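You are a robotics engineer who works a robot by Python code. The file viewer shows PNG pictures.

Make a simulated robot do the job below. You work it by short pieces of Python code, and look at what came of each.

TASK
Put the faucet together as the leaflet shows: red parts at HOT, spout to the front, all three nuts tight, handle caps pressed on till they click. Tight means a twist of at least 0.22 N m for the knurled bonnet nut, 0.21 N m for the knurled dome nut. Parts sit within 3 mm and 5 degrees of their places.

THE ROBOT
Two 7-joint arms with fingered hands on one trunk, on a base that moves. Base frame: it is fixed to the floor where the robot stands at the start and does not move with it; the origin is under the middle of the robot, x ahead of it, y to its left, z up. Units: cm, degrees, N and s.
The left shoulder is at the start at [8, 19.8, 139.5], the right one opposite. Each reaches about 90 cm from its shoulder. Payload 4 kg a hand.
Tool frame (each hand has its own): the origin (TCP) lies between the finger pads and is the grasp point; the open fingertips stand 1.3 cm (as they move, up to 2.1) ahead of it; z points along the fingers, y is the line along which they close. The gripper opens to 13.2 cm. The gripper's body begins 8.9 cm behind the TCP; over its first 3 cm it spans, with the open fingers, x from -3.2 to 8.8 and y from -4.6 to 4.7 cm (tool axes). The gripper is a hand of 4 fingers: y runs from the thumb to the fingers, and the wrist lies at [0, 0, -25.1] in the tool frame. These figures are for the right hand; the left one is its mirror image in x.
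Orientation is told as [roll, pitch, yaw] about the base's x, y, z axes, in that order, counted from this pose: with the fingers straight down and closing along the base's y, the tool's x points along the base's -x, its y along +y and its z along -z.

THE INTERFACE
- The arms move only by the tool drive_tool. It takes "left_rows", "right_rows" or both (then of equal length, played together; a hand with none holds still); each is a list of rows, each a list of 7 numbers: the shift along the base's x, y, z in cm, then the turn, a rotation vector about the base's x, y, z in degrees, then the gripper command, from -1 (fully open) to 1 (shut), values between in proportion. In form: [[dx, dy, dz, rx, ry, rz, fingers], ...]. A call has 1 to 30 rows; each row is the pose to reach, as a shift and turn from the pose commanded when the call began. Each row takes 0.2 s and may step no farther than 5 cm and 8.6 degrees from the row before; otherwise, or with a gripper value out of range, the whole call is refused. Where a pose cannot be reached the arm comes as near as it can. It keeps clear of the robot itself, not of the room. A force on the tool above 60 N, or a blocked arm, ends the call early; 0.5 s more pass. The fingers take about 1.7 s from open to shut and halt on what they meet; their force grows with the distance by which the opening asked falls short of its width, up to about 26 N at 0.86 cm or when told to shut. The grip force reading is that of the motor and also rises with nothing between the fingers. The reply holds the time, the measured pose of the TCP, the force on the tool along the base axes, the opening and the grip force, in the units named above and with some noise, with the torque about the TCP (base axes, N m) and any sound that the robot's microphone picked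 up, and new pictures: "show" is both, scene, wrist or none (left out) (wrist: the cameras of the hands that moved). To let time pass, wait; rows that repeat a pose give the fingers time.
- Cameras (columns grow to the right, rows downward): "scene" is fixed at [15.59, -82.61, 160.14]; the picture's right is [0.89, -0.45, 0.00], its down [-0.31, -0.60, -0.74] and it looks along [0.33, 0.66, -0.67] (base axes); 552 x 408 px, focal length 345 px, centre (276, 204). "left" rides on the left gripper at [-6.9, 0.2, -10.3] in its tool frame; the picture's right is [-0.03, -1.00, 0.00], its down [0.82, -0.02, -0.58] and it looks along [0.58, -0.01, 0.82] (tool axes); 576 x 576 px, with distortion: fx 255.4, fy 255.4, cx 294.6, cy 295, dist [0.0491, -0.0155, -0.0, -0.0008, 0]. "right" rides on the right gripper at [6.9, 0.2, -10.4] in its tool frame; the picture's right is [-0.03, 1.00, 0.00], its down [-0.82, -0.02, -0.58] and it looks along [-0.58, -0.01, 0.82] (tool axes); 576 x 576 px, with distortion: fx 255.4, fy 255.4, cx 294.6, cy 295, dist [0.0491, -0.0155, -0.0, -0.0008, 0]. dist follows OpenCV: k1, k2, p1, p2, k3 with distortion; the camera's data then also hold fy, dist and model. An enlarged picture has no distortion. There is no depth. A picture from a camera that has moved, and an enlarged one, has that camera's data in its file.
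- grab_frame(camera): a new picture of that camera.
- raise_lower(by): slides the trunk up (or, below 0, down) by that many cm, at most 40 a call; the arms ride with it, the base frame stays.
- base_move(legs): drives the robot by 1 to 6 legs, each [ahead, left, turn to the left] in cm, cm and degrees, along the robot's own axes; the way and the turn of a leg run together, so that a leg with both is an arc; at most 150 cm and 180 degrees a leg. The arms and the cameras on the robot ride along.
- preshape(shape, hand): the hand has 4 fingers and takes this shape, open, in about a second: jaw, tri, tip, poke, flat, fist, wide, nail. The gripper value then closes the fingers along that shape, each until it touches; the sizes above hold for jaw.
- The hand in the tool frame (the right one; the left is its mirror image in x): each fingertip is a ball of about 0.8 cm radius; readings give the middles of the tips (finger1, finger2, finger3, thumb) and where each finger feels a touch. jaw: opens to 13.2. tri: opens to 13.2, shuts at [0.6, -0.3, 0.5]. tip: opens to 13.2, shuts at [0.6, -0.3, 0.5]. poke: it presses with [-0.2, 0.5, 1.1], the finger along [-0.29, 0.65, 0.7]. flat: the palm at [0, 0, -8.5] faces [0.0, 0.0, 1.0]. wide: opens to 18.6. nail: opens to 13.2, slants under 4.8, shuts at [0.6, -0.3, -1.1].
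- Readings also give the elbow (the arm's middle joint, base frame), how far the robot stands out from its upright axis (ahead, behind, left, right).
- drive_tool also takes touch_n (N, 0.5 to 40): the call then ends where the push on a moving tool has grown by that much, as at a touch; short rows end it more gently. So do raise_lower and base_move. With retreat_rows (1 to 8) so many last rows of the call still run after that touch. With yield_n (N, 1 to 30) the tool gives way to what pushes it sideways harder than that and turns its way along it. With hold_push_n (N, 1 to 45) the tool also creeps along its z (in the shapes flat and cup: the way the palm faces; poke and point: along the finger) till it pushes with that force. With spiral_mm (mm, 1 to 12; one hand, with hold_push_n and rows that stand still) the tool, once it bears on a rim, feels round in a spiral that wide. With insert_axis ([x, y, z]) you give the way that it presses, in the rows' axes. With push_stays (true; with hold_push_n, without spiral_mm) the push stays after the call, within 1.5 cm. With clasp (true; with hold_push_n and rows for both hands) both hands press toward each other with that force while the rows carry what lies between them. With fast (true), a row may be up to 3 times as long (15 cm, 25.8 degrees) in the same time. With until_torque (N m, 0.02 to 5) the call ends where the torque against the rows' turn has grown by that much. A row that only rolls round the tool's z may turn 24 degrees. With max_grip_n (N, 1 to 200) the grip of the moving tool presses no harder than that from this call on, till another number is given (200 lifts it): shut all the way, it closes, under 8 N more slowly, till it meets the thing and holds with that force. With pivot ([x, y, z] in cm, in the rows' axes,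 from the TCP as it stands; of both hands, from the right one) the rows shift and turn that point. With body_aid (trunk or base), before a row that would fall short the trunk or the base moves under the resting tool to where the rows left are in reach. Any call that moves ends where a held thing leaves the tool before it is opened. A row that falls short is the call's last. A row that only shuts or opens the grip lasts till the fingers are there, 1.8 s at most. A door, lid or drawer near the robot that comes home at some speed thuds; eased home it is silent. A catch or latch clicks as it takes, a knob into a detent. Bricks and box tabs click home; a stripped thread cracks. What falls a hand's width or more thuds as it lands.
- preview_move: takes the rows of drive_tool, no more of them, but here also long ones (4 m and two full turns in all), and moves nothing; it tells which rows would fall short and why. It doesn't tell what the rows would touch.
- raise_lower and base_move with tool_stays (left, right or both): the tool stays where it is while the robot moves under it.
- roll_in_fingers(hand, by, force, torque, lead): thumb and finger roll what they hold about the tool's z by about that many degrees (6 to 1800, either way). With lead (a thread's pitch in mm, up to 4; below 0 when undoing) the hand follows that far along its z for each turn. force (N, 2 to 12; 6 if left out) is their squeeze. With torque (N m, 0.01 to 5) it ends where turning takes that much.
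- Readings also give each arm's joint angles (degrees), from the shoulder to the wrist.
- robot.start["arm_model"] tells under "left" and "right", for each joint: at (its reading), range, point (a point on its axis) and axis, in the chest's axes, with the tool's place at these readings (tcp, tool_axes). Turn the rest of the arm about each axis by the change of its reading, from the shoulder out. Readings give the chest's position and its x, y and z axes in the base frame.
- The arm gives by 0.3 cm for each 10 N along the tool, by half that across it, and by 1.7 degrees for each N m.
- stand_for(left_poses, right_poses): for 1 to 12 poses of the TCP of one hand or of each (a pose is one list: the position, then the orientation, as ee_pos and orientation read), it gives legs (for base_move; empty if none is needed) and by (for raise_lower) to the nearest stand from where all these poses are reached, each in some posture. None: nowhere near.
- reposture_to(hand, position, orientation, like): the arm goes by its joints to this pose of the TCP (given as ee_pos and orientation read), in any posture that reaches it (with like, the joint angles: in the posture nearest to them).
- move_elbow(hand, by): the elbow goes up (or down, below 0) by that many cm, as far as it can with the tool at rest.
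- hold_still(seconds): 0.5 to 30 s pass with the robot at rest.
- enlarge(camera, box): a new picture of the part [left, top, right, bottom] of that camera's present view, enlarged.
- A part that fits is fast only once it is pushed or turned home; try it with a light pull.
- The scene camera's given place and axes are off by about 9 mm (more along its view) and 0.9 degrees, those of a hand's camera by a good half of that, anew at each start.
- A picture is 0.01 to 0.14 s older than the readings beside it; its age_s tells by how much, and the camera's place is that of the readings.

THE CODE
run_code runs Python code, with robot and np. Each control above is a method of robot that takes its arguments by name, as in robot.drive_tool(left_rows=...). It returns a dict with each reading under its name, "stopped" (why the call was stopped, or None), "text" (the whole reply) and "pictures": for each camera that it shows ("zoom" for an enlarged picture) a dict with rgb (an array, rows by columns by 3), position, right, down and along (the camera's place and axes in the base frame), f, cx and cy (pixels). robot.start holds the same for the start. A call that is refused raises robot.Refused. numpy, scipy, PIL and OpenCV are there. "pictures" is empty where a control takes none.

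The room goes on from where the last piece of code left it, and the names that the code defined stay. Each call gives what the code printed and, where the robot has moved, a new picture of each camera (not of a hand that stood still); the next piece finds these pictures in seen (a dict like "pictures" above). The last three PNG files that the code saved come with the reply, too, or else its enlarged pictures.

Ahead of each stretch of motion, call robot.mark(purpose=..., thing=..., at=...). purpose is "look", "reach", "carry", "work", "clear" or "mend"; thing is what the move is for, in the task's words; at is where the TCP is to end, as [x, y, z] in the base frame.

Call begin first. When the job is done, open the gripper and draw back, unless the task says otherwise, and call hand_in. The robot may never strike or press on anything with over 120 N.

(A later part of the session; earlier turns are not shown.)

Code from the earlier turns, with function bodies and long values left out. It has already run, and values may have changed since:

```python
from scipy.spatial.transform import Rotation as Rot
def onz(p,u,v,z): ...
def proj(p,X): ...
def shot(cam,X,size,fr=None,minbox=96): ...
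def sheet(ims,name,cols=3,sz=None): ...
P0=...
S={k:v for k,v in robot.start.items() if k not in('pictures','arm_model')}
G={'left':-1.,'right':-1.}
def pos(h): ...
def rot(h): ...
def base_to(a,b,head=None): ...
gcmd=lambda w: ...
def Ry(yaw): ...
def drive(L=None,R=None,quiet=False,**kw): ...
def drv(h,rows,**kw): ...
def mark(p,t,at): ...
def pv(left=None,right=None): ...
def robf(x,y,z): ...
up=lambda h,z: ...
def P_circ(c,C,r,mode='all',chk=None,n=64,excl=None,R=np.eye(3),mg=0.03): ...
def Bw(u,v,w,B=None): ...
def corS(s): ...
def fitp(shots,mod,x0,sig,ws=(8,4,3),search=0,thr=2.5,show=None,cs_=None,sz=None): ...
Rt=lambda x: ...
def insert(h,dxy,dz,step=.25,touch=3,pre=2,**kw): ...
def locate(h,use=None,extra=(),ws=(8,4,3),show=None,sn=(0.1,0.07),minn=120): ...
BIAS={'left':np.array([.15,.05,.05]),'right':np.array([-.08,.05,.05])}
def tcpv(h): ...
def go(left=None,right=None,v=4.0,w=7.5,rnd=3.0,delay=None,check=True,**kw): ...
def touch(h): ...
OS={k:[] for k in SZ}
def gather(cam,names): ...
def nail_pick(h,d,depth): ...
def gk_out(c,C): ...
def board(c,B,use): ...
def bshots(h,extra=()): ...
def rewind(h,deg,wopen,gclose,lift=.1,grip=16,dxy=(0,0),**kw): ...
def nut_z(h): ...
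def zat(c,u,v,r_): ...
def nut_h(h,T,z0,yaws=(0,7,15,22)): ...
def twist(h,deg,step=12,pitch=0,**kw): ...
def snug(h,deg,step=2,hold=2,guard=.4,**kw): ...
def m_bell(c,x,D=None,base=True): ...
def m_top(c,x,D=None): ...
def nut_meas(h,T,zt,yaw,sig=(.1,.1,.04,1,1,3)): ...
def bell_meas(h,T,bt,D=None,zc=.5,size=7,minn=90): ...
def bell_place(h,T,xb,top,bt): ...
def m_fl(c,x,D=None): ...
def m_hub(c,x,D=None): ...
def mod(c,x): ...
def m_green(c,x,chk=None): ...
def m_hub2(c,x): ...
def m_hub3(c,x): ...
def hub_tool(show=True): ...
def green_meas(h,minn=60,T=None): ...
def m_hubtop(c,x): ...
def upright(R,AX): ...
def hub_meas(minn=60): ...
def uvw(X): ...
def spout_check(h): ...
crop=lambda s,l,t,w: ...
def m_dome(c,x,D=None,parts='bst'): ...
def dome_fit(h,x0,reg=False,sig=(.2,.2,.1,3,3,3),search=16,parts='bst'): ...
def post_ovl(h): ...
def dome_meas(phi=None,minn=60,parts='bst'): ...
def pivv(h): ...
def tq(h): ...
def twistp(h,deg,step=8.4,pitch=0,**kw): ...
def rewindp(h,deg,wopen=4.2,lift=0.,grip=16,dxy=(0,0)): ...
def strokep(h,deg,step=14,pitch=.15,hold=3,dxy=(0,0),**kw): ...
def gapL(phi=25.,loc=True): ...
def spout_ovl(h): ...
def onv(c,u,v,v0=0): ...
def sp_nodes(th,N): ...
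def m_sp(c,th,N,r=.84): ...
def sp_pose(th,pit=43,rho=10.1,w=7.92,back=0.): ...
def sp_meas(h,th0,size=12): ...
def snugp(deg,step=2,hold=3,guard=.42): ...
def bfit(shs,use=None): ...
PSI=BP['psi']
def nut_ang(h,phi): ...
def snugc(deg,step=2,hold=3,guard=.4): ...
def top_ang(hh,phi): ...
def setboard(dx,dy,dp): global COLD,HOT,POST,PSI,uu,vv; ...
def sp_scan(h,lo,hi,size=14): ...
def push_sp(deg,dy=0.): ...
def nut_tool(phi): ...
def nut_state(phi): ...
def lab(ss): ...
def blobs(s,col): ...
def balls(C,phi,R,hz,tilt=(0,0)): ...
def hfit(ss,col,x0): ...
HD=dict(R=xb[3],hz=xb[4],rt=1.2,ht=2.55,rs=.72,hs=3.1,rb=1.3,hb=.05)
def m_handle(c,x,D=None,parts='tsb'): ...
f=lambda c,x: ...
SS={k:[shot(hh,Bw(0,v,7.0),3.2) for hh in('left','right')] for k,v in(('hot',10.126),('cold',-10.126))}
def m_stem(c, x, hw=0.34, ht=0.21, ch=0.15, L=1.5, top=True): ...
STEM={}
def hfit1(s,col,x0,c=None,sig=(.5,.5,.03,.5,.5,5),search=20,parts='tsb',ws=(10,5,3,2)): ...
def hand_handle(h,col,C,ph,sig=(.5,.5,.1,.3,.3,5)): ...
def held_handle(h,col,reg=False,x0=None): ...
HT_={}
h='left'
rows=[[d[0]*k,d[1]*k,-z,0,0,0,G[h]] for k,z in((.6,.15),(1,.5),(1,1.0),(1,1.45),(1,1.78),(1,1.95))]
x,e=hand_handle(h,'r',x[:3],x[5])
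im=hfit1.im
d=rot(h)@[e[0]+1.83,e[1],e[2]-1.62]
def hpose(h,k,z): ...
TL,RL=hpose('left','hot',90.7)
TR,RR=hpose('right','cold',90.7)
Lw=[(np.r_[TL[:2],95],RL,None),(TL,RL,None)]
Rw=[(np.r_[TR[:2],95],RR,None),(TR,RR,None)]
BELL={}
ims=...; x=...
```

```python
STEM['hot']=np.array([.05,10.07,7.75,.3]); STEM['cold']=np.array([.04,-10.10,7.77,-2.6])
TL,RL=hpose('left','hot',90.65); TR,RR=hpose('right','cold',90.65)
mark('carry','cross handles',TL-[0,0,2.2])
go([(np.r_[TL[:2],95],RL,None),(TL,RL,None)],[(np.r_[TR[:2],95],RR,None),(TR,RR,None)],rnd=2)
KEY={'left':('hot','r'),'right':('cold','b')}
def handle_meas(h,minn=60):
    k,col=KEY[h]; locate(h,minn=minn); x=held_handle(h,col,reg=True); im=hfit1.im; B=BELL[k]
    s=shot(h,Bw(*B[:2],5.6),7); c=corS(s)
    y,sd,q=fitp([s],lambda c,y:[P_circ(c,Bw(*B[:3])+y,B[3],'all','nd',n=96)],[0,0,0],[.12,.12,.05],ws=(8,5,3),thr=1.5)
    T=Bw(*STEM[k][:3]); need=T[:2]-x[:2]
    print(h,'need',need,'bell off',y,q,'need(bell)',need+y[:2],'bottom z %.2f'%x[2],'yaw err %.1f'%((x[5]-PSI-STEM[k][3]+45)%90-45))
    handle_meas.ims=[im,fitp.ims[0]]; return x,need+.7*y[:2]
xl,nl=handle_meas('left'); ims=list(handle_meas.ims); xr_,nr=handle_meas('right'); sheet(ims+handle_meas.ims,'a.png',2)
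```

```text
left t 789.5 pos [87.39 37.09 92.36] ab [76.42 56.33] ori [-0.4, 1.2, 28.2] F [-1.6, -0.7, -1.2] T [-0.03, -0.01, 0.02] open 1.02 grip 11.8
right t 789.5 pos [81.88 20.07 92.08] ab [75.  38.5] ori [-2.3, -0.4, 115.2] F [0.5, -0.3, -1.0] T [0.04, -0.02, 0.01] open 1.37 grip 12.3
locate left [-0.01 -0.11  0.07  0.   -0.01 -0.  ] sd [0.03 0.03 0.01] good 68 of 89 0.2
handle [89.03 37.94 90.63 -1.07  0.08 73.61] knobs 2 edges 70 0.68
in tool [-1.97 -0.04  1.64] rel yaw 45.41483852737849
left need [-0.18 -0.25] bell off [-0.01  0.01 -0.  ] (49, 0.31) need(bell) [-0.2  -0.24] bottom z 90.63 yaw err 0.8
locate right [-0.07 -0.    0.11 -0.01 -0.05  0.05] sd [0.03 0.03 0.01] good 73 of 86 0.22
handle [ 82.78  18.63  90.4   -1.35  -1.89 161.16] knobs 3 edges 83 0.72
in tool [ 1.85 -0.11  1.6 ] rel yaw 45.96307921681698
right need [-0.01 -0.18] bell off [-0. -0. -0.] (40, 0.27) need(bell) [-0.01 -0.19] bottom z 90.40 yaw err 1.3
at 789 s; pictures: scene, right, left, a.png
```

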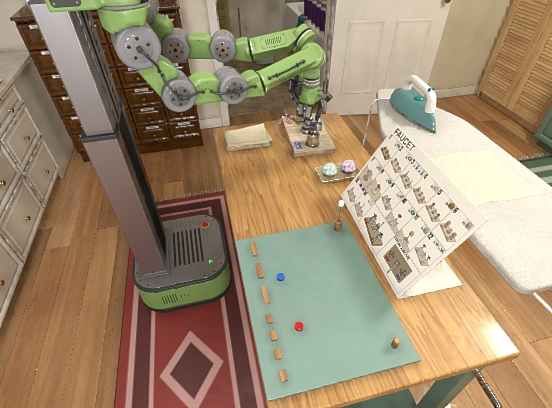

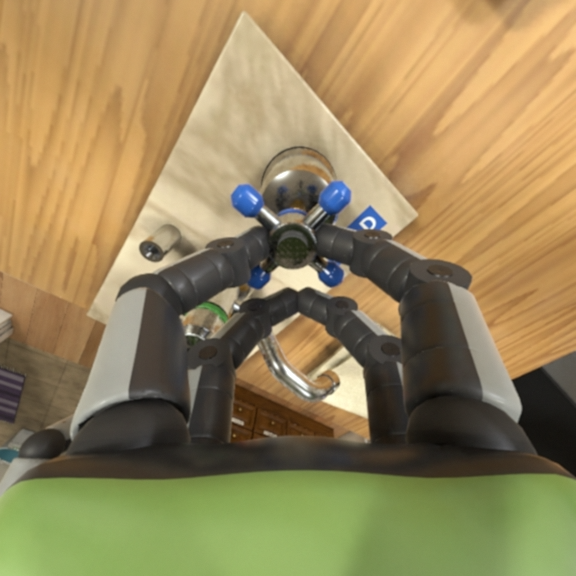

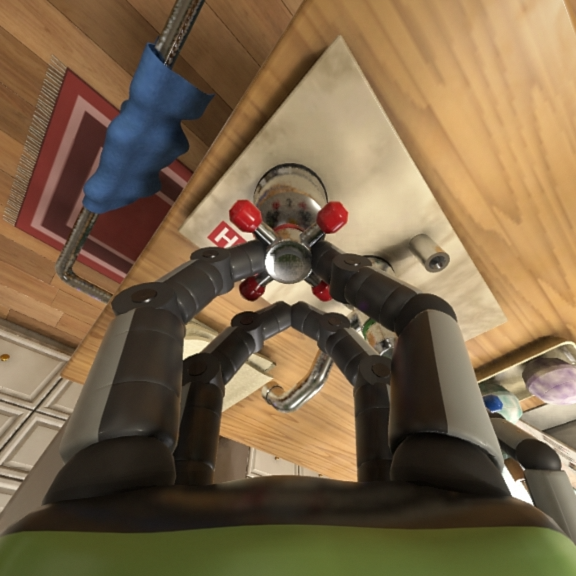

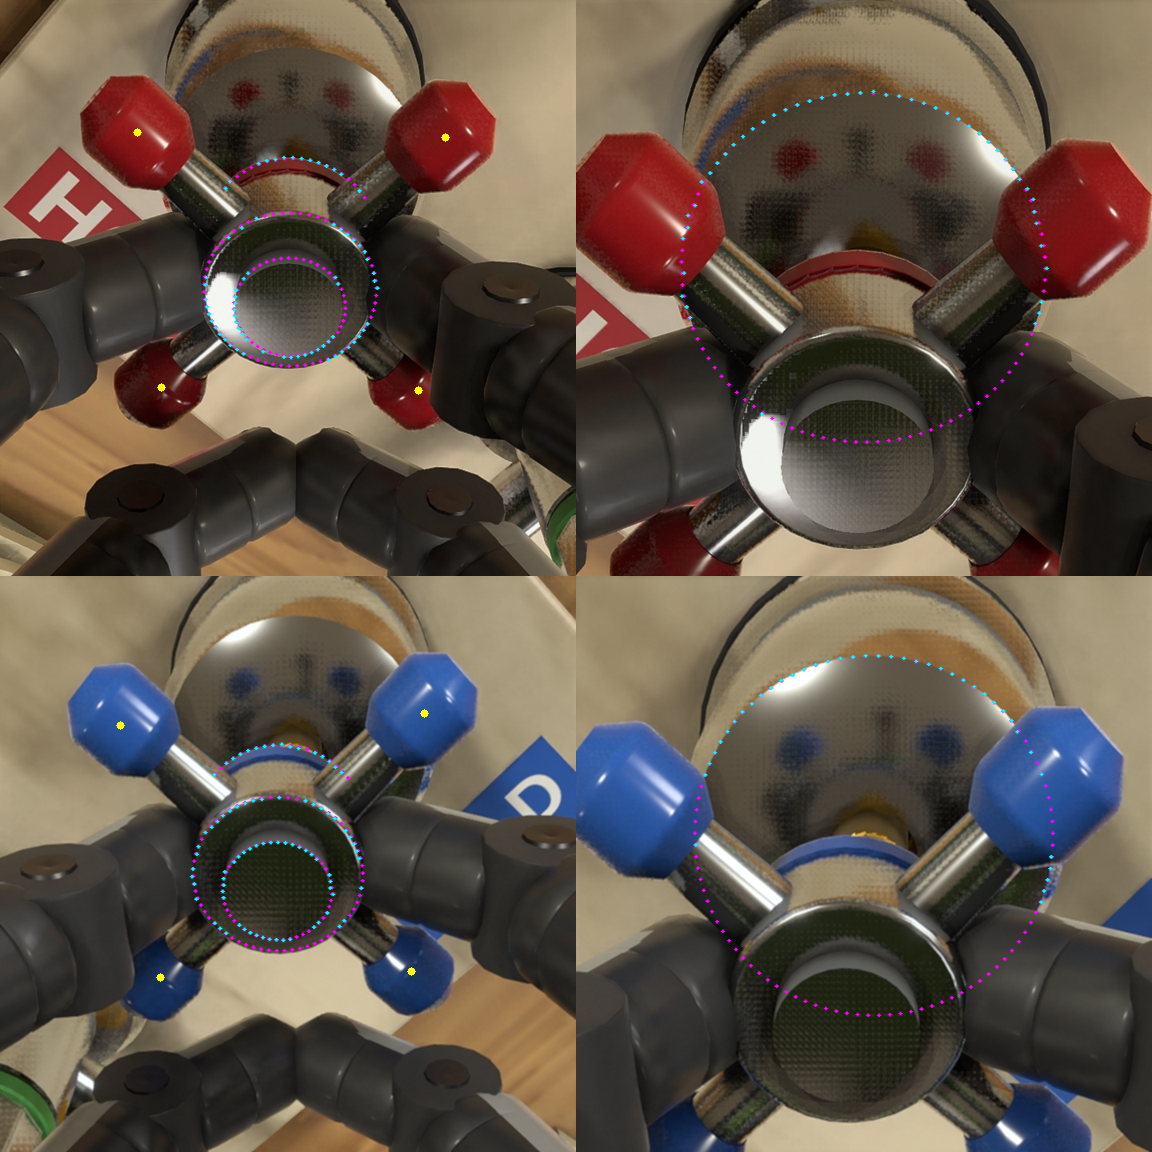

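```python
def corr_rows(h,d,rv,ks=(.35,.75,1,1)):
    p=rot(h)@HT_[h][0]; dd=np.array(d)+p-Rot.from_rotvec(rv,degrees=True).apply(p)
    return [list(dd*k)+list(np.array(rv)*k)+[1] for k in ks]
r=drive(corr_rows('left',np.r_[nl,-.3],[.5,0,-.6]),corr_rows('right',np.r_[nr,-.08],[1.0,1.4,-1.0]))
xl,nl=handle_meas('left'); ims=list(handle_meas.ims); xr_,nr=handle_meas('right'); sheet(ims+handle_meas.ims,'a.png',2)
```

```text
left t 790.6 pos [87.16 36.52 92.04] ab [76.32 55.72] ori [-0.1, 0.9, 27.6] F [0.0, -0.7, -0.5] T [-0.05, 0.03, 0.06] open 1.02 grip 11.5
right t 790.6 pos [82.07 19.71 92.04] ab [75.27 38.19] ori [-1.4, -1.7, 114.0] F [-0.4, -1.2, -0.5] T [-0.01, 0.01, 0.02] open 1.37 grip 12.5
locate left [-0.02  0.1   0.02 -0.02 -0.01  0.01] sd [0.03 0.02 0.01] good 68 of 85 0.13
handle [88.87 37.58 90.29 -1.53 -0.03 73.46] knobs 2 edges 70 0.79
in tool [-1.99 -0.07  1.65] rel yaw 45.861813247396576
left need [-0.02  0.11] bell off [-0.02 -0.   -0.01] (44, 0.29) need(bell) [-0.04  0.1 ] bottom z 90.29 yaw err 0.7
locate right [-0.06  0.01 -0.07 -0.   -0.03 -0.07] sd [0.03 0.03 0.01] good 67 of 84 0.36
handle [ 82.88  18.29  90.36  -0.54  -0.31 159.94] knobs 3 edges 92 0.62
in tool [ 1.82 -0.08  1.59] rel yaw 45.93912673885205
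right need [-0.11  0.16] bell off [ 0.   -0.01  0.  ] (40, 0.3) need(bell) [-0.11  0.15] bottom z 90.36 yaw err 0.1
at 791 s; pictures: scene, right, left, a.png
```

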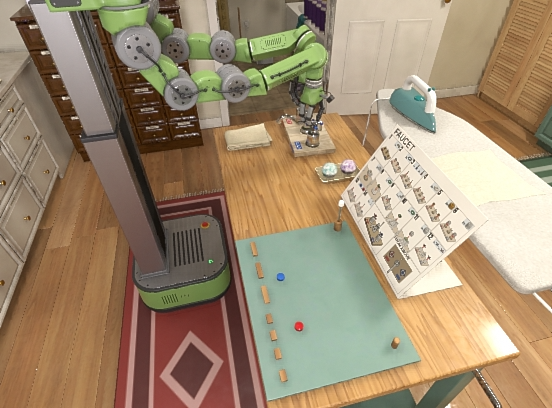

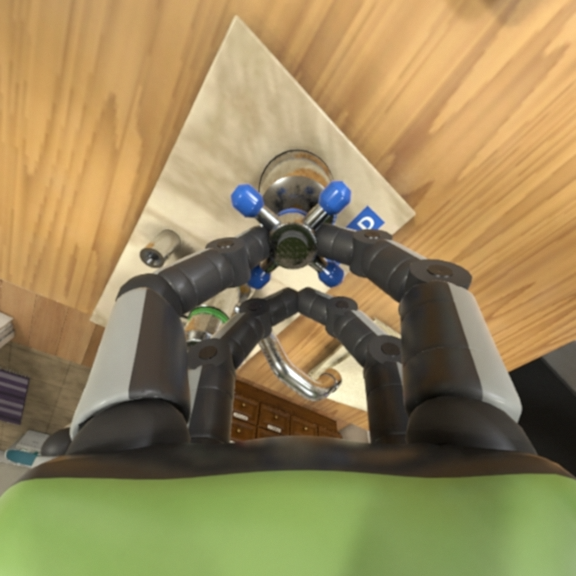

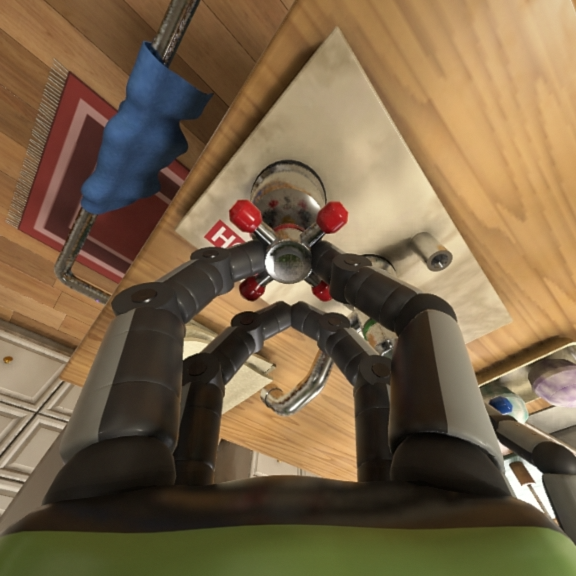

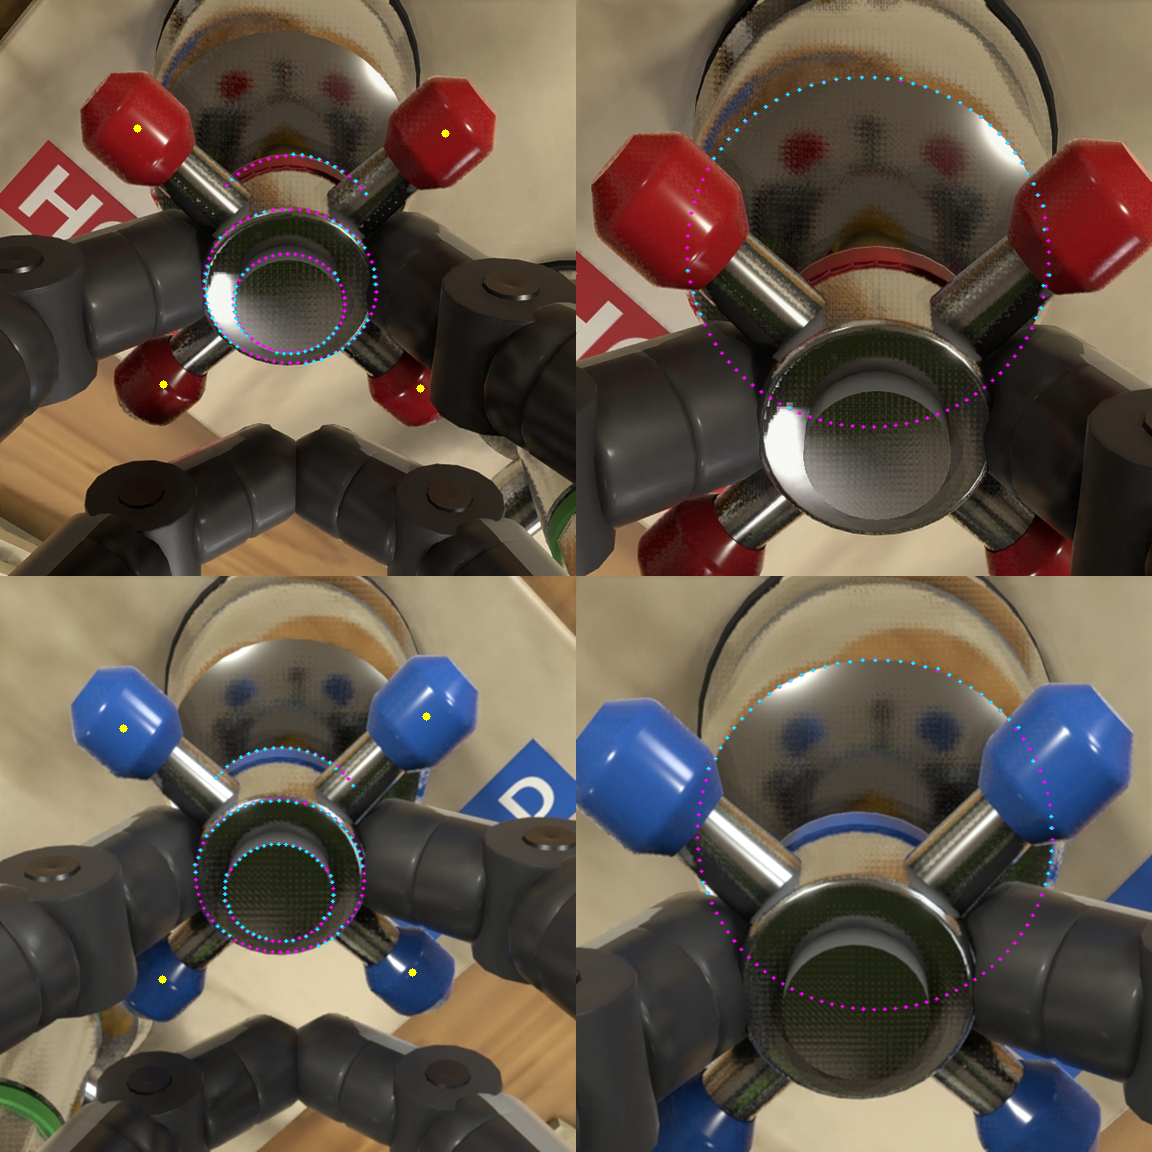

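```python
h='left'; mark('carry','red cross handle',pos(h)-[0,0,1.8])
r=insert(h,nl*.6,2.2,step=.17,touch=3,pre=1); touch(h)
xl,nl=handle_meas('left'); sheet(handle_meas.ims+[shot('right',Bw(0,10.1,6.5),8)],'a.png',3)
```

```text
STOPPED: stopped in row 14 (left hand): the force on the tool changed by as much as was asked; the commanded pose now lies on the row's line, as far along as the tool got
left t 793.9 pos [87.24 36.78 90.32] ab [76.34 56.  ] ori [0.1, 1.1, 27.3] F [-2.5, -0.7, 0.1] T [-0.01, 0.02, 0.01] open 1.02 grip 12.1
left touch [[-1.84, 1.27, 0.49], None, None, [-1.86, -1.08, 0.54]]
locate left [-0.01 -0.02  0.1  -0.02  0.   -0.03] sd [0.03 0.02 0.01] good 60 of 75 0.2
handle [88.86 37.67 88.54 -1.67  1.08 72.72] knobs 2 edges 76 0.62
in tool [-1.97 -0.04  1.64] rel yaw 45.41583947266386
left need [-0.02  0.02] bell off [-0.01 -0.   -0.01] (43, 0.34) need(bell) [-0.03  0.01] bottom z 88.54 yaw err -0.1
at 794 s; pictures: scene, left, a.png
```

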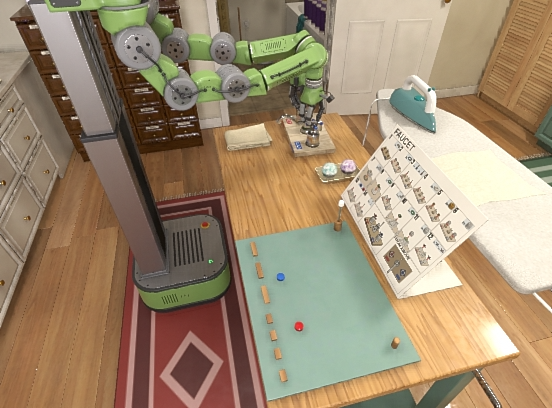

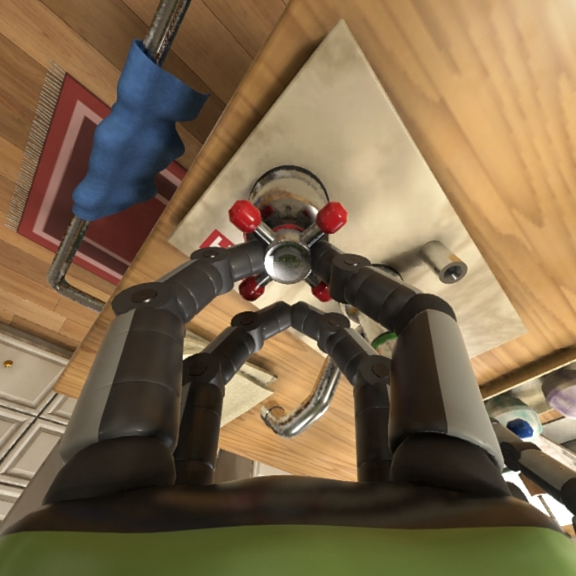

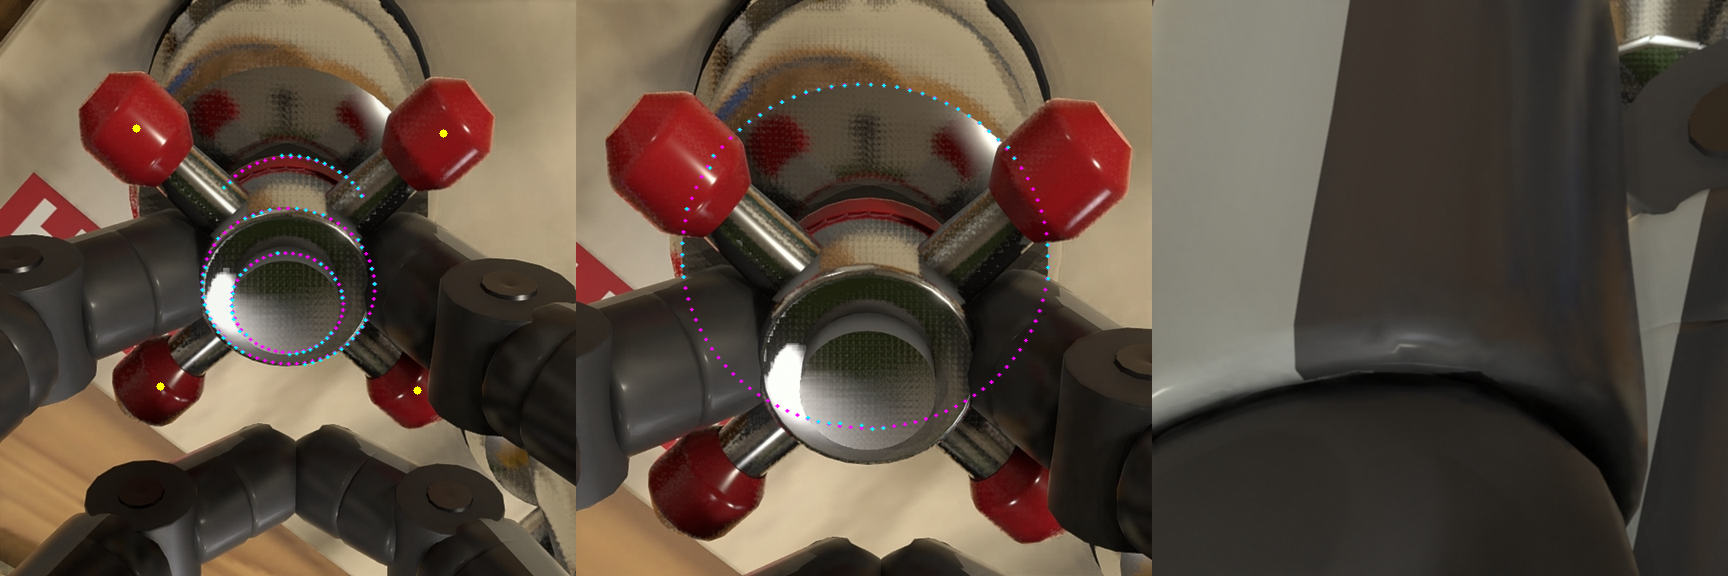

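```python
z0=xl[2]
r=drv(h,[[-.05,-.01,-z,0,0,0,1] for z in(.05,.15,.25,.35,.45,.55)],touch_n=5); touch(h)
xl,nl=handle_meas('left')
sheet(handle_meas.ims,'a.png',2)
```

```text
STOPPED: stopped in row 5 (left hand): the force on the tool changed by as much as was asked; the commanded pose now lies on the row's line, as far along as the tool got
left t 795.4 pos [87.21 36.78 90.3 ] ab [76.31 55.99] ori [0.1, 1.1, 27.3] F [-0.8, -0.3, 0.7] T [0.01, 0.0, -0.01] open 1.02 grip 11.7
left touch [[-1.91, 1.19, 0.52], None, None, [-1.95, -1.07, 0.5]]
locate left [-0.   -0.02  0.09 -0.01  0.   -0.03] sd [0.03 0.02 0.01] good 60 of 74 0.17
handle [88.85 37.72 88.51  0.81  0.44 72.08] knobs 2 edges 81 0.52
in tool [-2.01  0.01  1.65] rel yaw 44.78215230400252
left need [-0.   -0.04] bell off [-0.02 -0.   -0.02] (42, 0.31) need(bell) [-0.02 -0.04] bottom z 88.51 yaw err -0.7
at 795 s; pictures: scene, a.png
```

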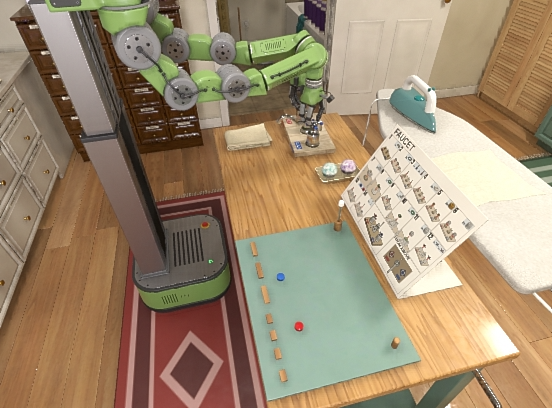

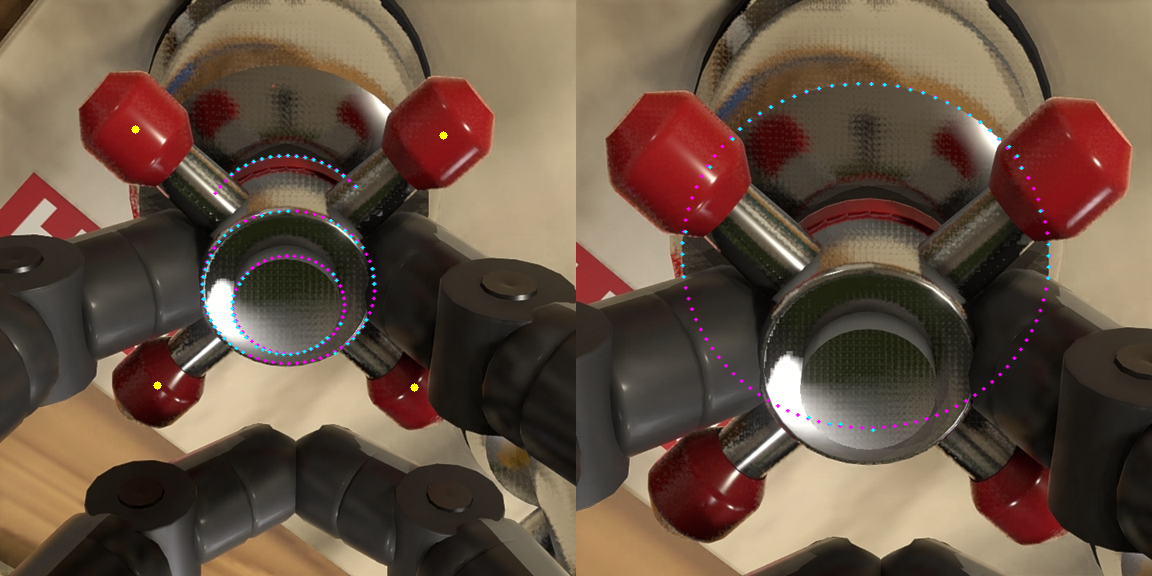

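```python
mark('clear','red cross handle',pos(h)+[0,0,4])
g=gcmd(3.7)
r=drv(h,[[0,0,0,0,0,0,g],[0,0,.2,0,0,0,g],[0,0,1,0,0,0,g],[0,0,2.2,0,0,0,g],[0,0,3.3,0,0,0,g],[0,0,4,0,0,0,g]]); touch(h)
locate(h,minn=50); s=shot(h,Bw(0,10.1,7.3),8); xh=hfit1(s,'r',np.r_[Bw(*STEM['hot'][:2],6.15),0,0,PSI],c=corS(s),sig=(.2,.2,.2,3,3,4)); print(uvw(xh[:3]),xh[5]-PSI); im=hfit1.im
h='right'; xr_,nr=handle_meas(h)
mark('carry','blue cross handle',pos(h)-[0,0,1.8])
r=insert(h,nr*.65,xr_[2]-88.5+.4,step=.17,touch=4.5,pre=1); touch(h)
xr_,nr=handle_meas(h); sheet([im]+handle_meas.ims,'a.png',3)
```

```text
left t 798.3 pos [87.05 36.81 94.14] ab [76.15 55.98] ori [0.0, 1.1, 27.3] F [-0.5, 0.6, -0.4] T [0.0, 0.0, 0.02] open 3.64 grip 0.1
left touch None
locate left [ 0.03 -0.1  -0.03  0.02 -0.    0.  ] sd [0.03 0.03 0.01] good 90 of 115 0.12
handle [ 88.8   37.7   88.39  -1.06  -2.91 -17.42] knobs 3 edges 90 0.43
[-0.   10.07  6.06] 0.10404673758547034
locate right [-0.07  0.02 -0.07 -0.   -0.02 -0.08] sd [0.03 0.03 0.01] good 66 of 84 0.32
handle [ 82.88  18.31  90.4   -0.16  -0.36 160.21] knobs 4 edges 97 0.64
in tool [ 1.82 -0.12  1.56] rel yaw 46.10924965582703
right need [-0.12  0.14] bell off [ 0.   -0.01 -0.  ] (37, 0.23) need(bell) [-0.11  0.14] bottom z 90.40 yaw err 0.3
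STOPPED: stopped in row 15 (right hand): the force on the tool changed by as much as was asked; the commanded pose now lies on the row's line, as far along as the tool got
right t 802.0 pos [81.9  19.89 90.26] ab [75.06 38.33] ori [-1.3, -1.6, 114.1] F [-1.5, 0.8, 1.0] T [0.0, 0.0, -0.01] open 1.32 grip 11.8
right touch [[1.74, 0.98, 0.38], None, None, [1.79, -1.25, 0.46]]
locate right [-0.06 -0.05 -0.1   0.02 -0.04 -0.01] sd [0.03 0.02 0.01] good 50 of 64 0.32
handle [ 82.77  18.39  88.49  -2.97   0.75 161.09] knobs 3 edges 94 0.69
in tool [ 1.84 -0.04  1.55] rel yaw 46.98659422096645
right need [-0.01  0.07] bell off [ 0.01 -0.    0.  ] (33, 0.28) need(bell) [0.01 0.07] bottom z 88.49 yaw err 1.2
at 802 s; pictures: scene, right, left, a.png
```

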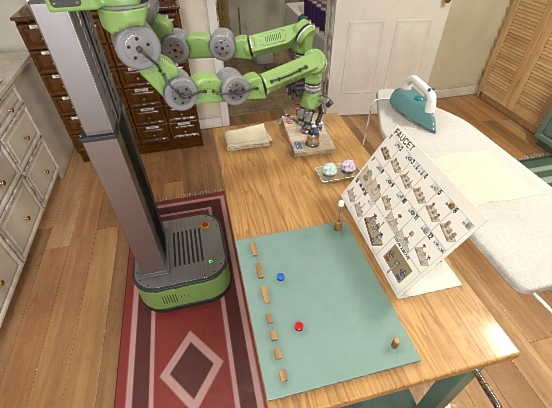

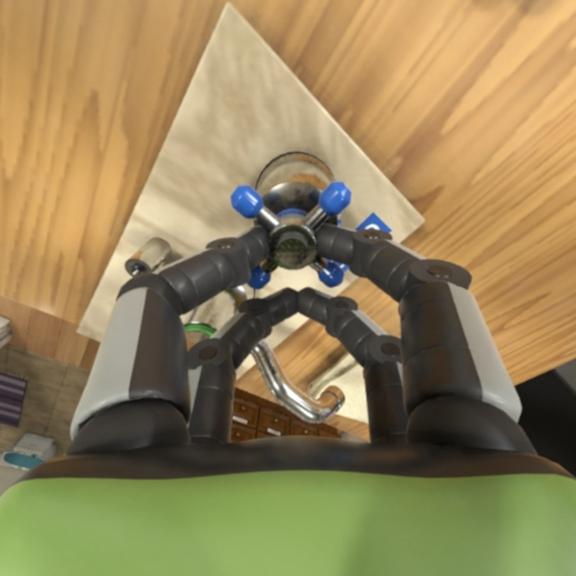

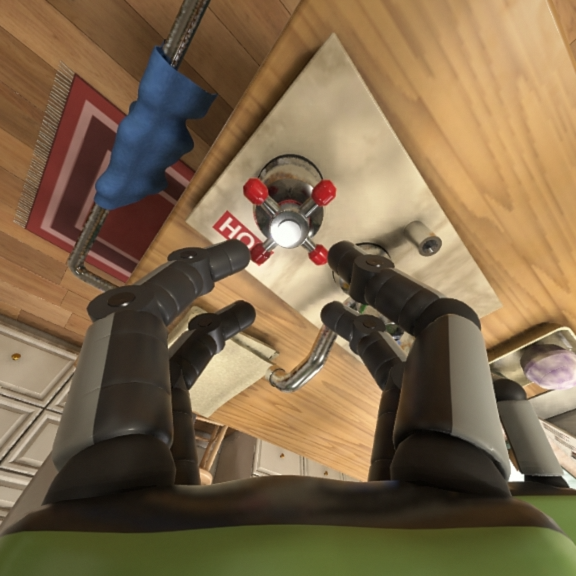

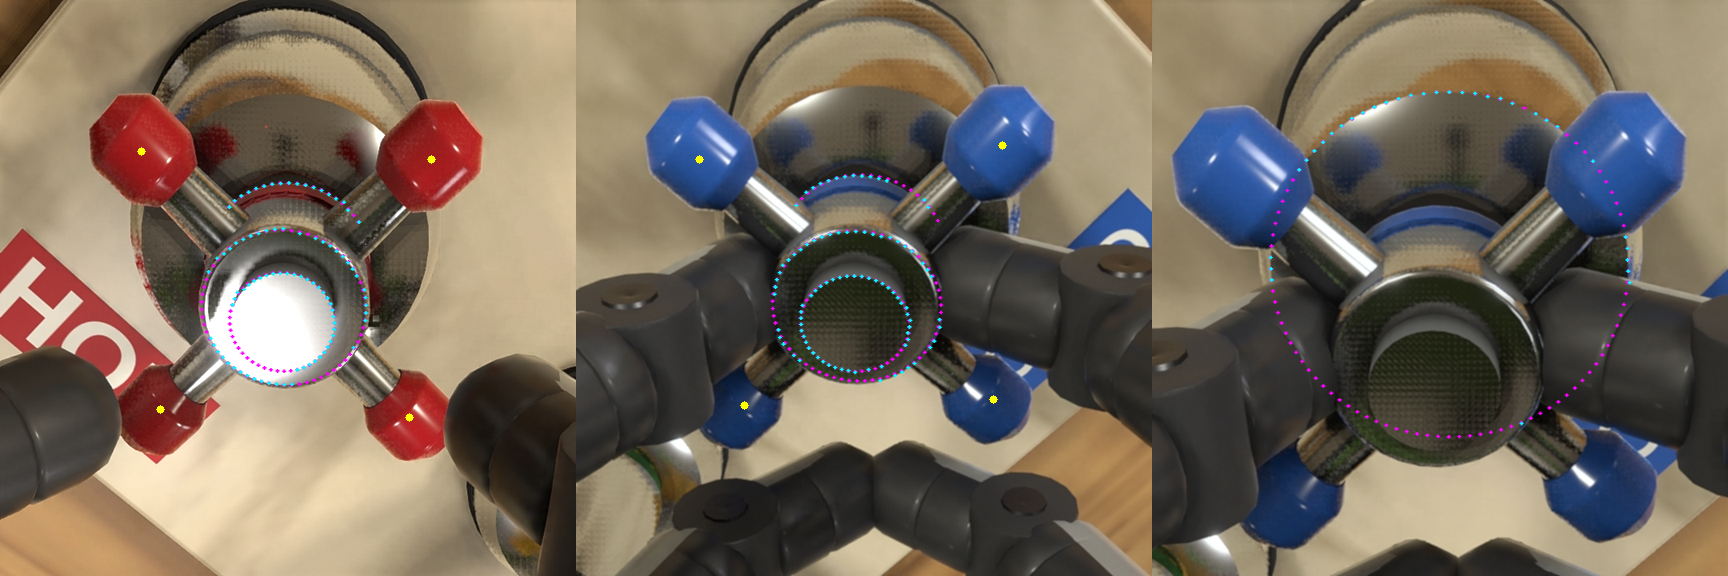

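```python
mark('clear','blue cross handle',pos(h)+[0,0,4])
r=drv(h,[[0,0,0,0,0,0,g],[0,0,.2,0,0,0,g],[0,0,1,0,0,0,g],[0,0,2.2,0,0,0,g],[0,0,3.3,0,0,0,g],[0,0,4,0,0,0,g]]); touch(h)
HP={}; ims=[]
for hh in('left','right'):
    k,col=KEY[hh]; locate(hh,minn=50); s=shot(hh,Bw(*STEM[k][:2],7.3),8)
    x=hfit1(s,col,np.r_[Bw(*STEM[k][:2],6.12),0,0,PSI],c=corS(s),sig=(.2,.2,.08,1.5,1.5,4)); HP[k]=np.r_[uvw(x[:3]),x[3:5],x[5]-PSI]; print(k,HP[k],'stud',uvw(x[:3]+Rt(x[3:5])[:,2]*HD['hs'])); ims.append(hfit1.im)
sheet(ims,'a.png',2)
sheet(lab(OS['rcap'])+lab(OS['bcap']),'b.png',7,250)
sheet([shot('scene',Bw(0,0,5),22)],'c.png',1,1000)
```

```text
right t 804.6 pos [81.99 19.74 94.22] ab [75.18 38.2 ] ori [-1.3, -1.6, 114.1] F [0.2, 1.3, -0.1] T [0.02, -0.01, -0.02] open 3.75 grip 0.0
right touch None
locate left [ 0.02 -0.12 -0.03  0.03 -0.01 -0.01] sd [0.03 0.03 0.01] good 92 of 117 0.13
handle [ 88.79  37.72  88.45   0.35  -0.97 -17.69] knobs 3 edges 82 0.4
hot [-0.02 10.09  6.11  0.35 -0.97 -0.16] stud [-0.05 10.07  8.2 ]
locate right [-0.16 -0.1   0.1   0.06 -0.05 -0.06] sd [0.03 0.02 0.01] good 128 of 148 0.3
handle [ 82.82  18.45  88.48  -1.15  -0.63 -20.56] knobs 3 edges 90 0.69
cold [  0.1  -10.08   6.14  -1.15  -0.63  -3.04] stud [  0.06 -10.05   8.23]
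at 805 s; pictures: scene, right, a.png, b.png, c.png
```

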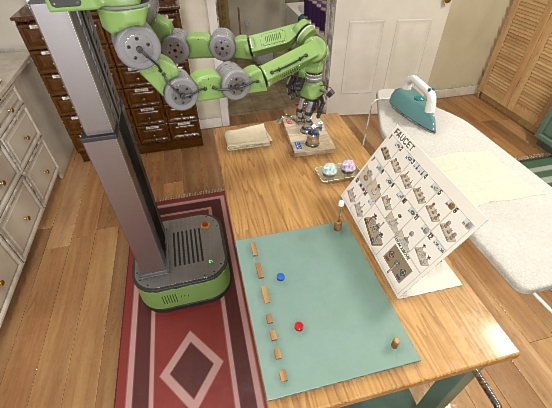

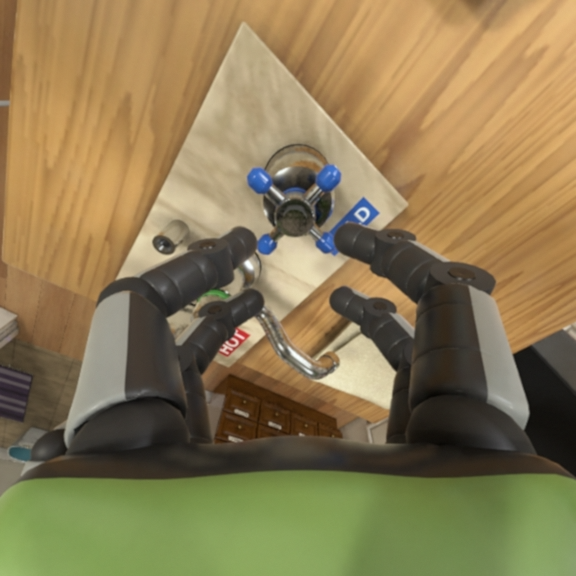

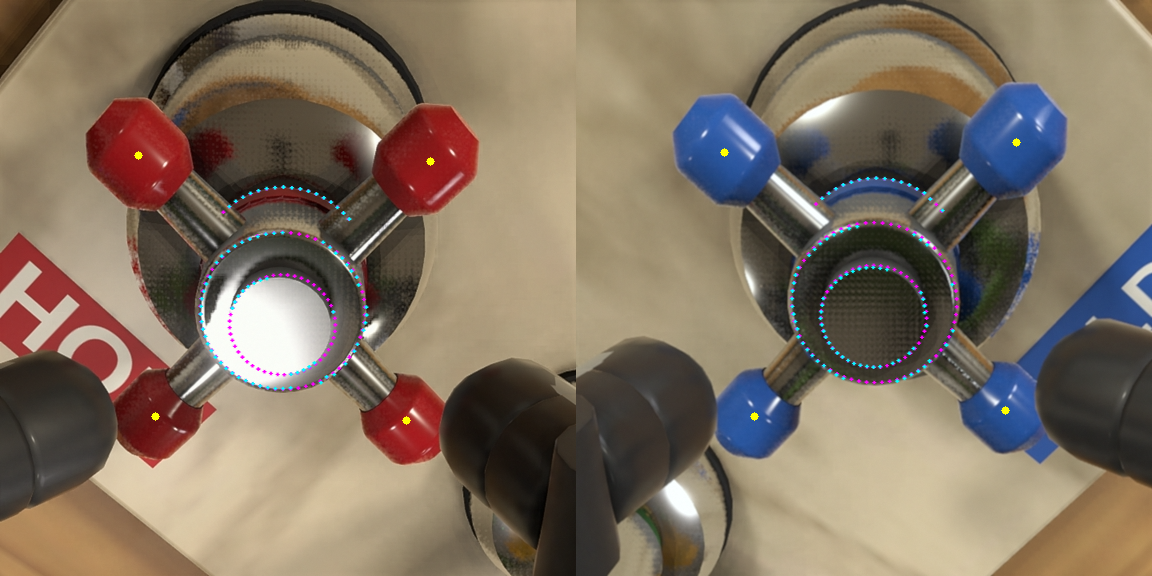

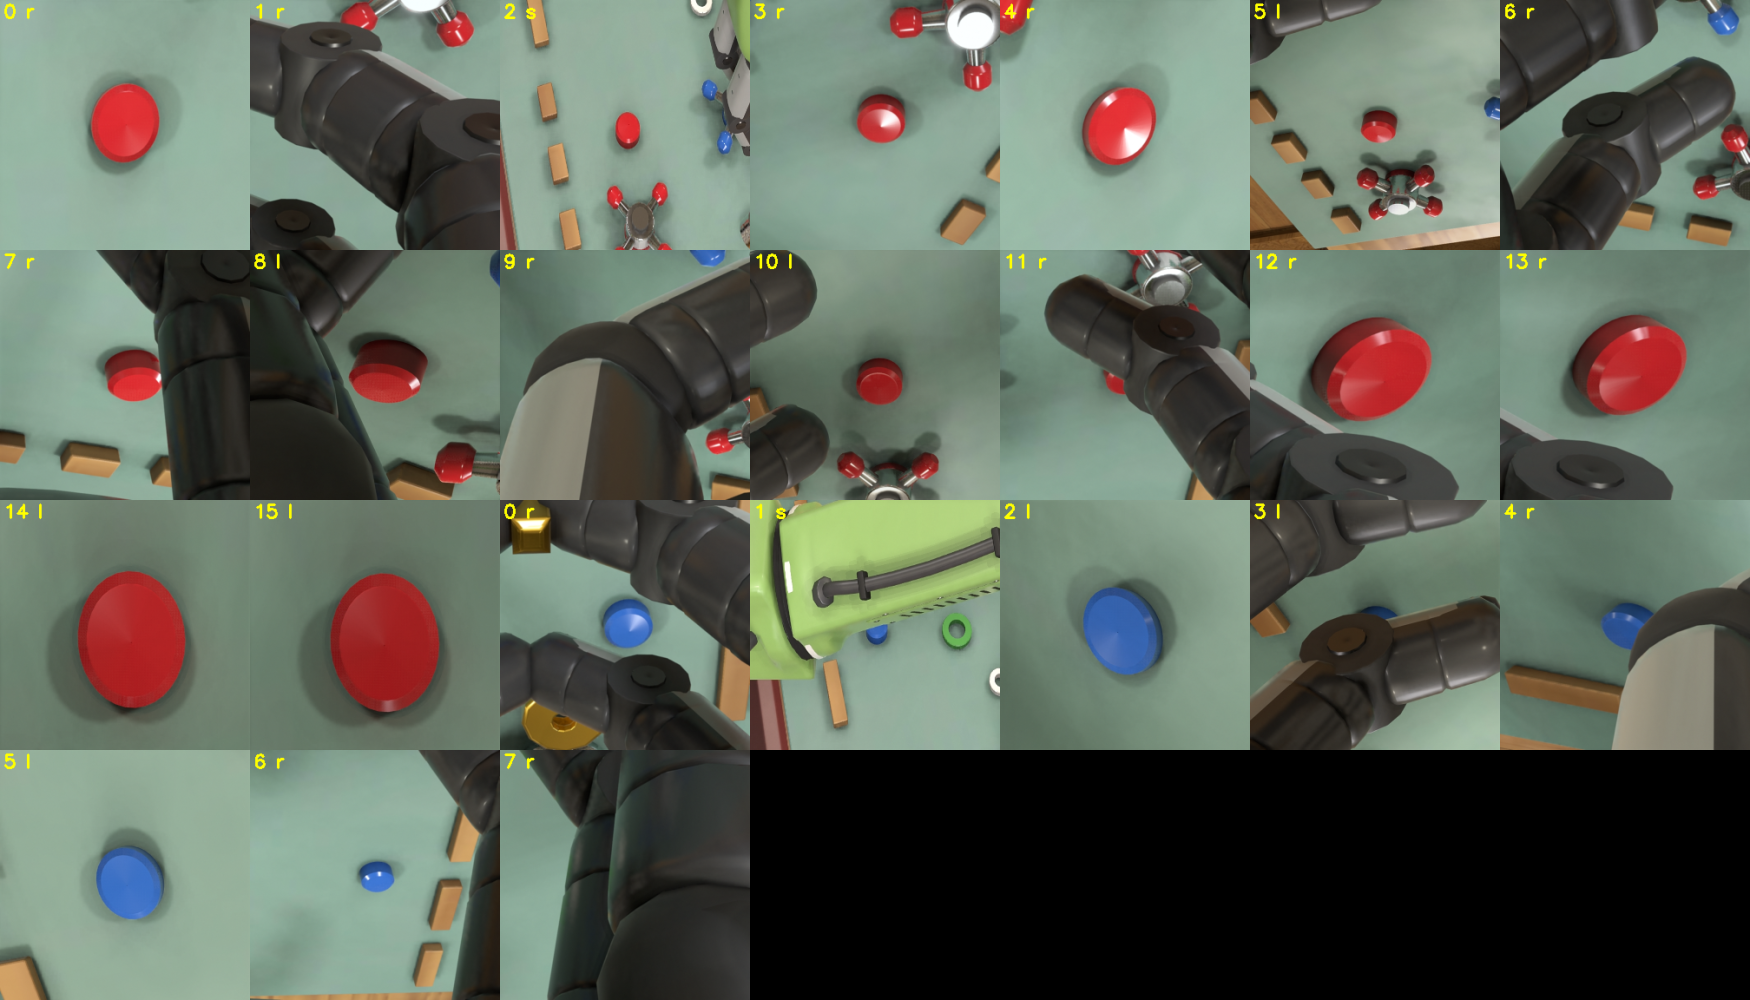

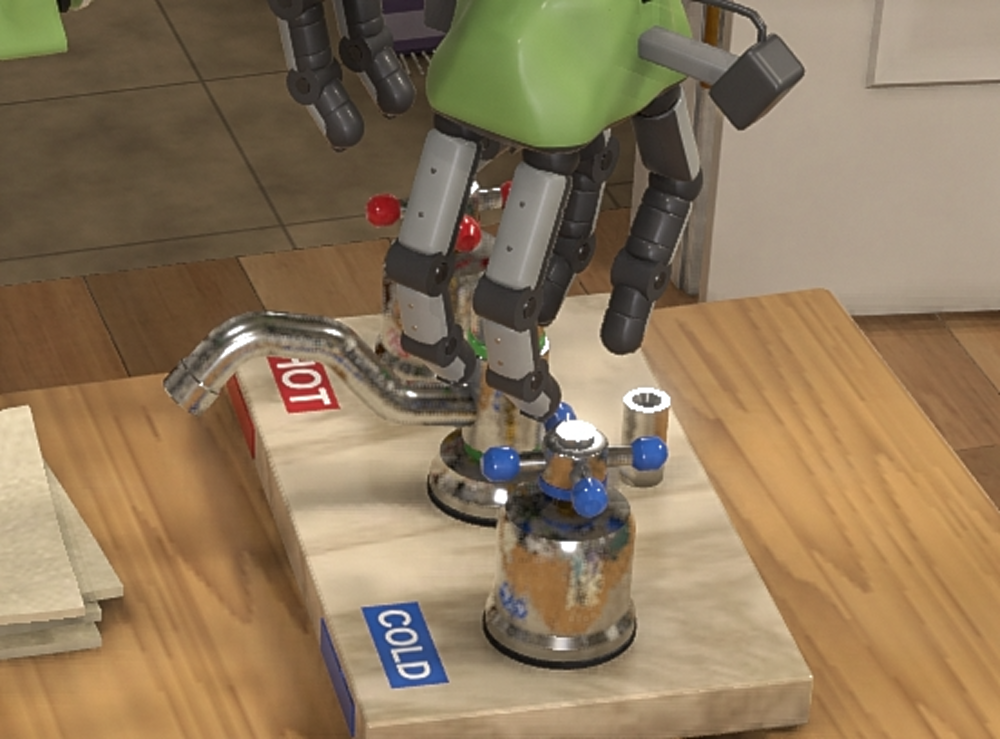

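```python
import inspect
print({k:len(v) for k,v in OS.items()})
sheet([OS['rcap'][i] for i in (0,3,4,7,8,10,12,13,14,15)]+[OS['bcap'][i] for i in (0,2,5,6)],'a.png',5,300)
```

```text
{'rh': 13, 'bh': 16, 'spout': 3, 'dome': 8, 'flange': 7, 'nut1': 5, 'nut2': 3, 'bell1': 6, 'bell2': 6, 'rod': 4, 'rcap': 16, 'bcap': 8}
at 805 s; pictures: a.png
```

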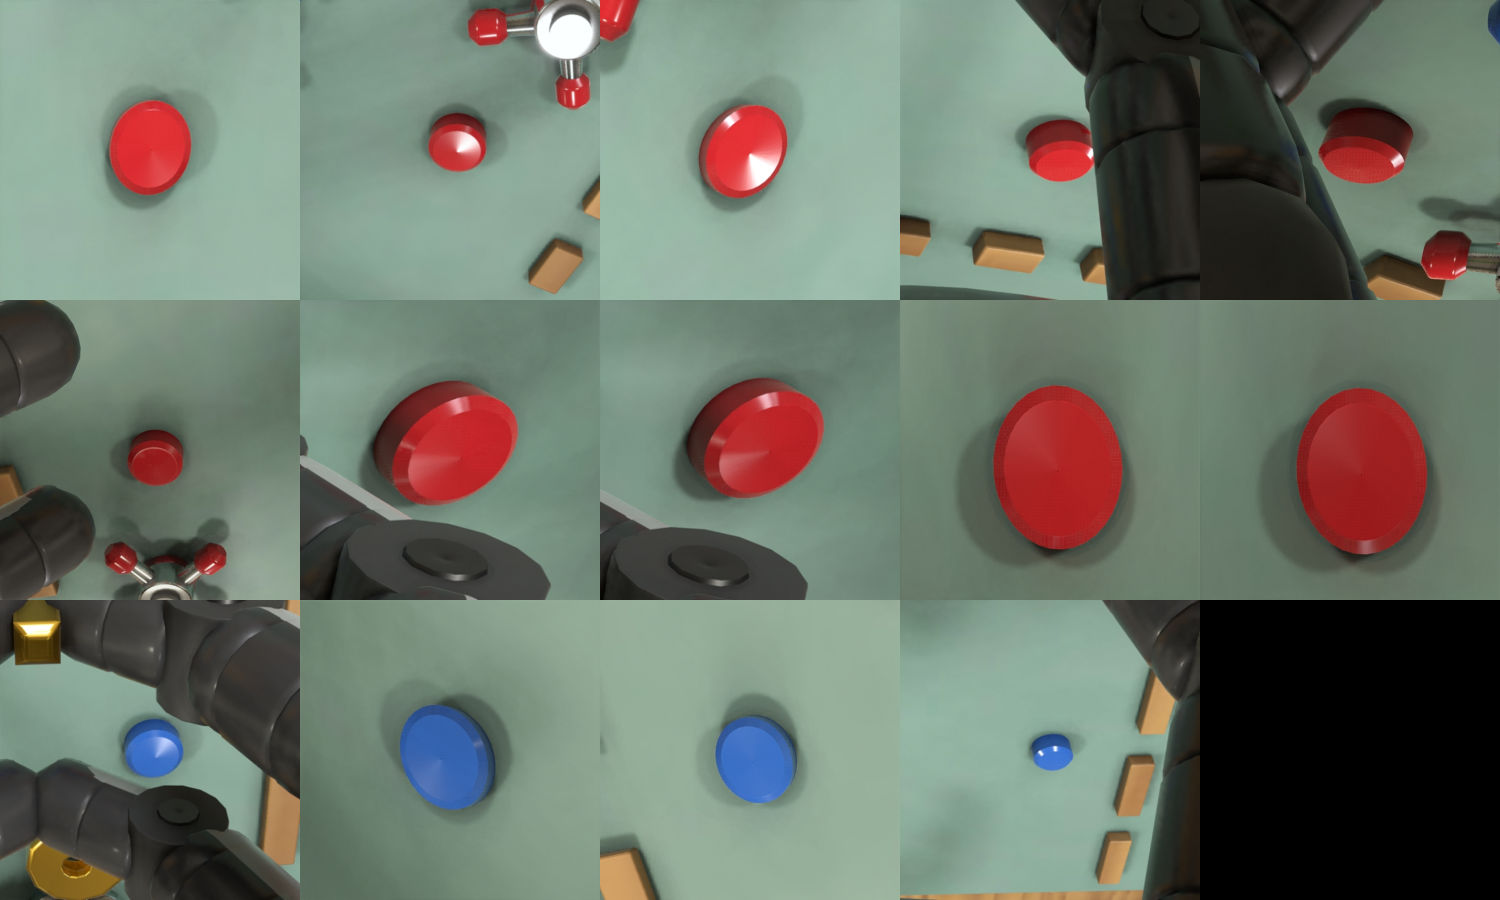

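```python
def m_cap(c,x,D,tilt=(0,0),parts='bmt'):
    # x: bottom centre ; D: r,hc,rt,ht
    R=Rt(tilt); o=np.array(x[:3]); z=R[:,2]; P=[]
    if 'b' in parts: P+=[P_circ(c,o,D[0],'near',None,R=R,mg=.1)]
    if 'm' in parts: P+=[P_circ(c,o+z*D[1],D[0],'all',None,R=R)]
    if 't' in parts: P+=[P_circ(c,o+z*D[3],D[2],'all',None,R=R)]
    return P
res=[]
ims=[]
for k,idx in (('rcap',(0,3,4,8,10,12,13,14,15)),('bcap',(0,2,5,6))):
    for i in idx:
        s=OS[k][i]; c=corS(s)
        b_=blobs(s,k[0])
        p=proj(c,P0[k])[0]; j=np.linalg.norm(b_[:,:2]-p,axis=1).argmin()
        X=onz(c,b_[j,0],b_[j,1],81.3) if len(inspect.signature(onz).parameters)==4 else onz(c,b_[j,:2],81.3)
        print(k,i,s['cam'],np.round(X,2),np.round(c['position'],1))
```

```text
rcap 0 right [ 38.5  -47.59  81.3 ] [ 40.4 -50.2 107.1]
rcap 3 right [ 38.41 -47.91  81.3 ] [ 41.2 -64.6 106.7]
rcap 4 right [ 38.65 -47.65  81.3 ] [ 42.7 -55.8 108.1]
rcap 8 left [ 38.4  -47.85  81.3 ] [ 61.5 -44.9  93.1]
rcap 10 left [ 38.62 -47.94  81.3 ] [ 47.9 -32.2 107.8]
rcap 12 right [ 38.58 -47.72  81.3 ] [ 46.6 -56.2  95.6]
rcap 13 right [ 38.43 -47.78  81.3 ] [ 46.6 -56.2  96.6]
rcap 14 left [ 38.54 -47.79  81.3 ] [ 38.6 -48.7  95.1]
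rcap 15 left [ 38.56 -47.85  81.3 ] [ 38.6 -48.9  96.3]
bcap 0 right [ 41.19 -32.82  81.3 ] [ 40.4 -50.2 107.1]
bcap 2 left [ 41.26 -32.96  81.3 ] [ 47.5 -29.  106.8]
bcap 5 left [ 41.28 -33.    81.3 ] [ 47.9 -32.2 107.8]
bcap 6 right [ 41.33 -32.77  81.3 ] [ 41.6 -73.7 108.5]
at 805 s; pictures: none, as the robot has not moved
```

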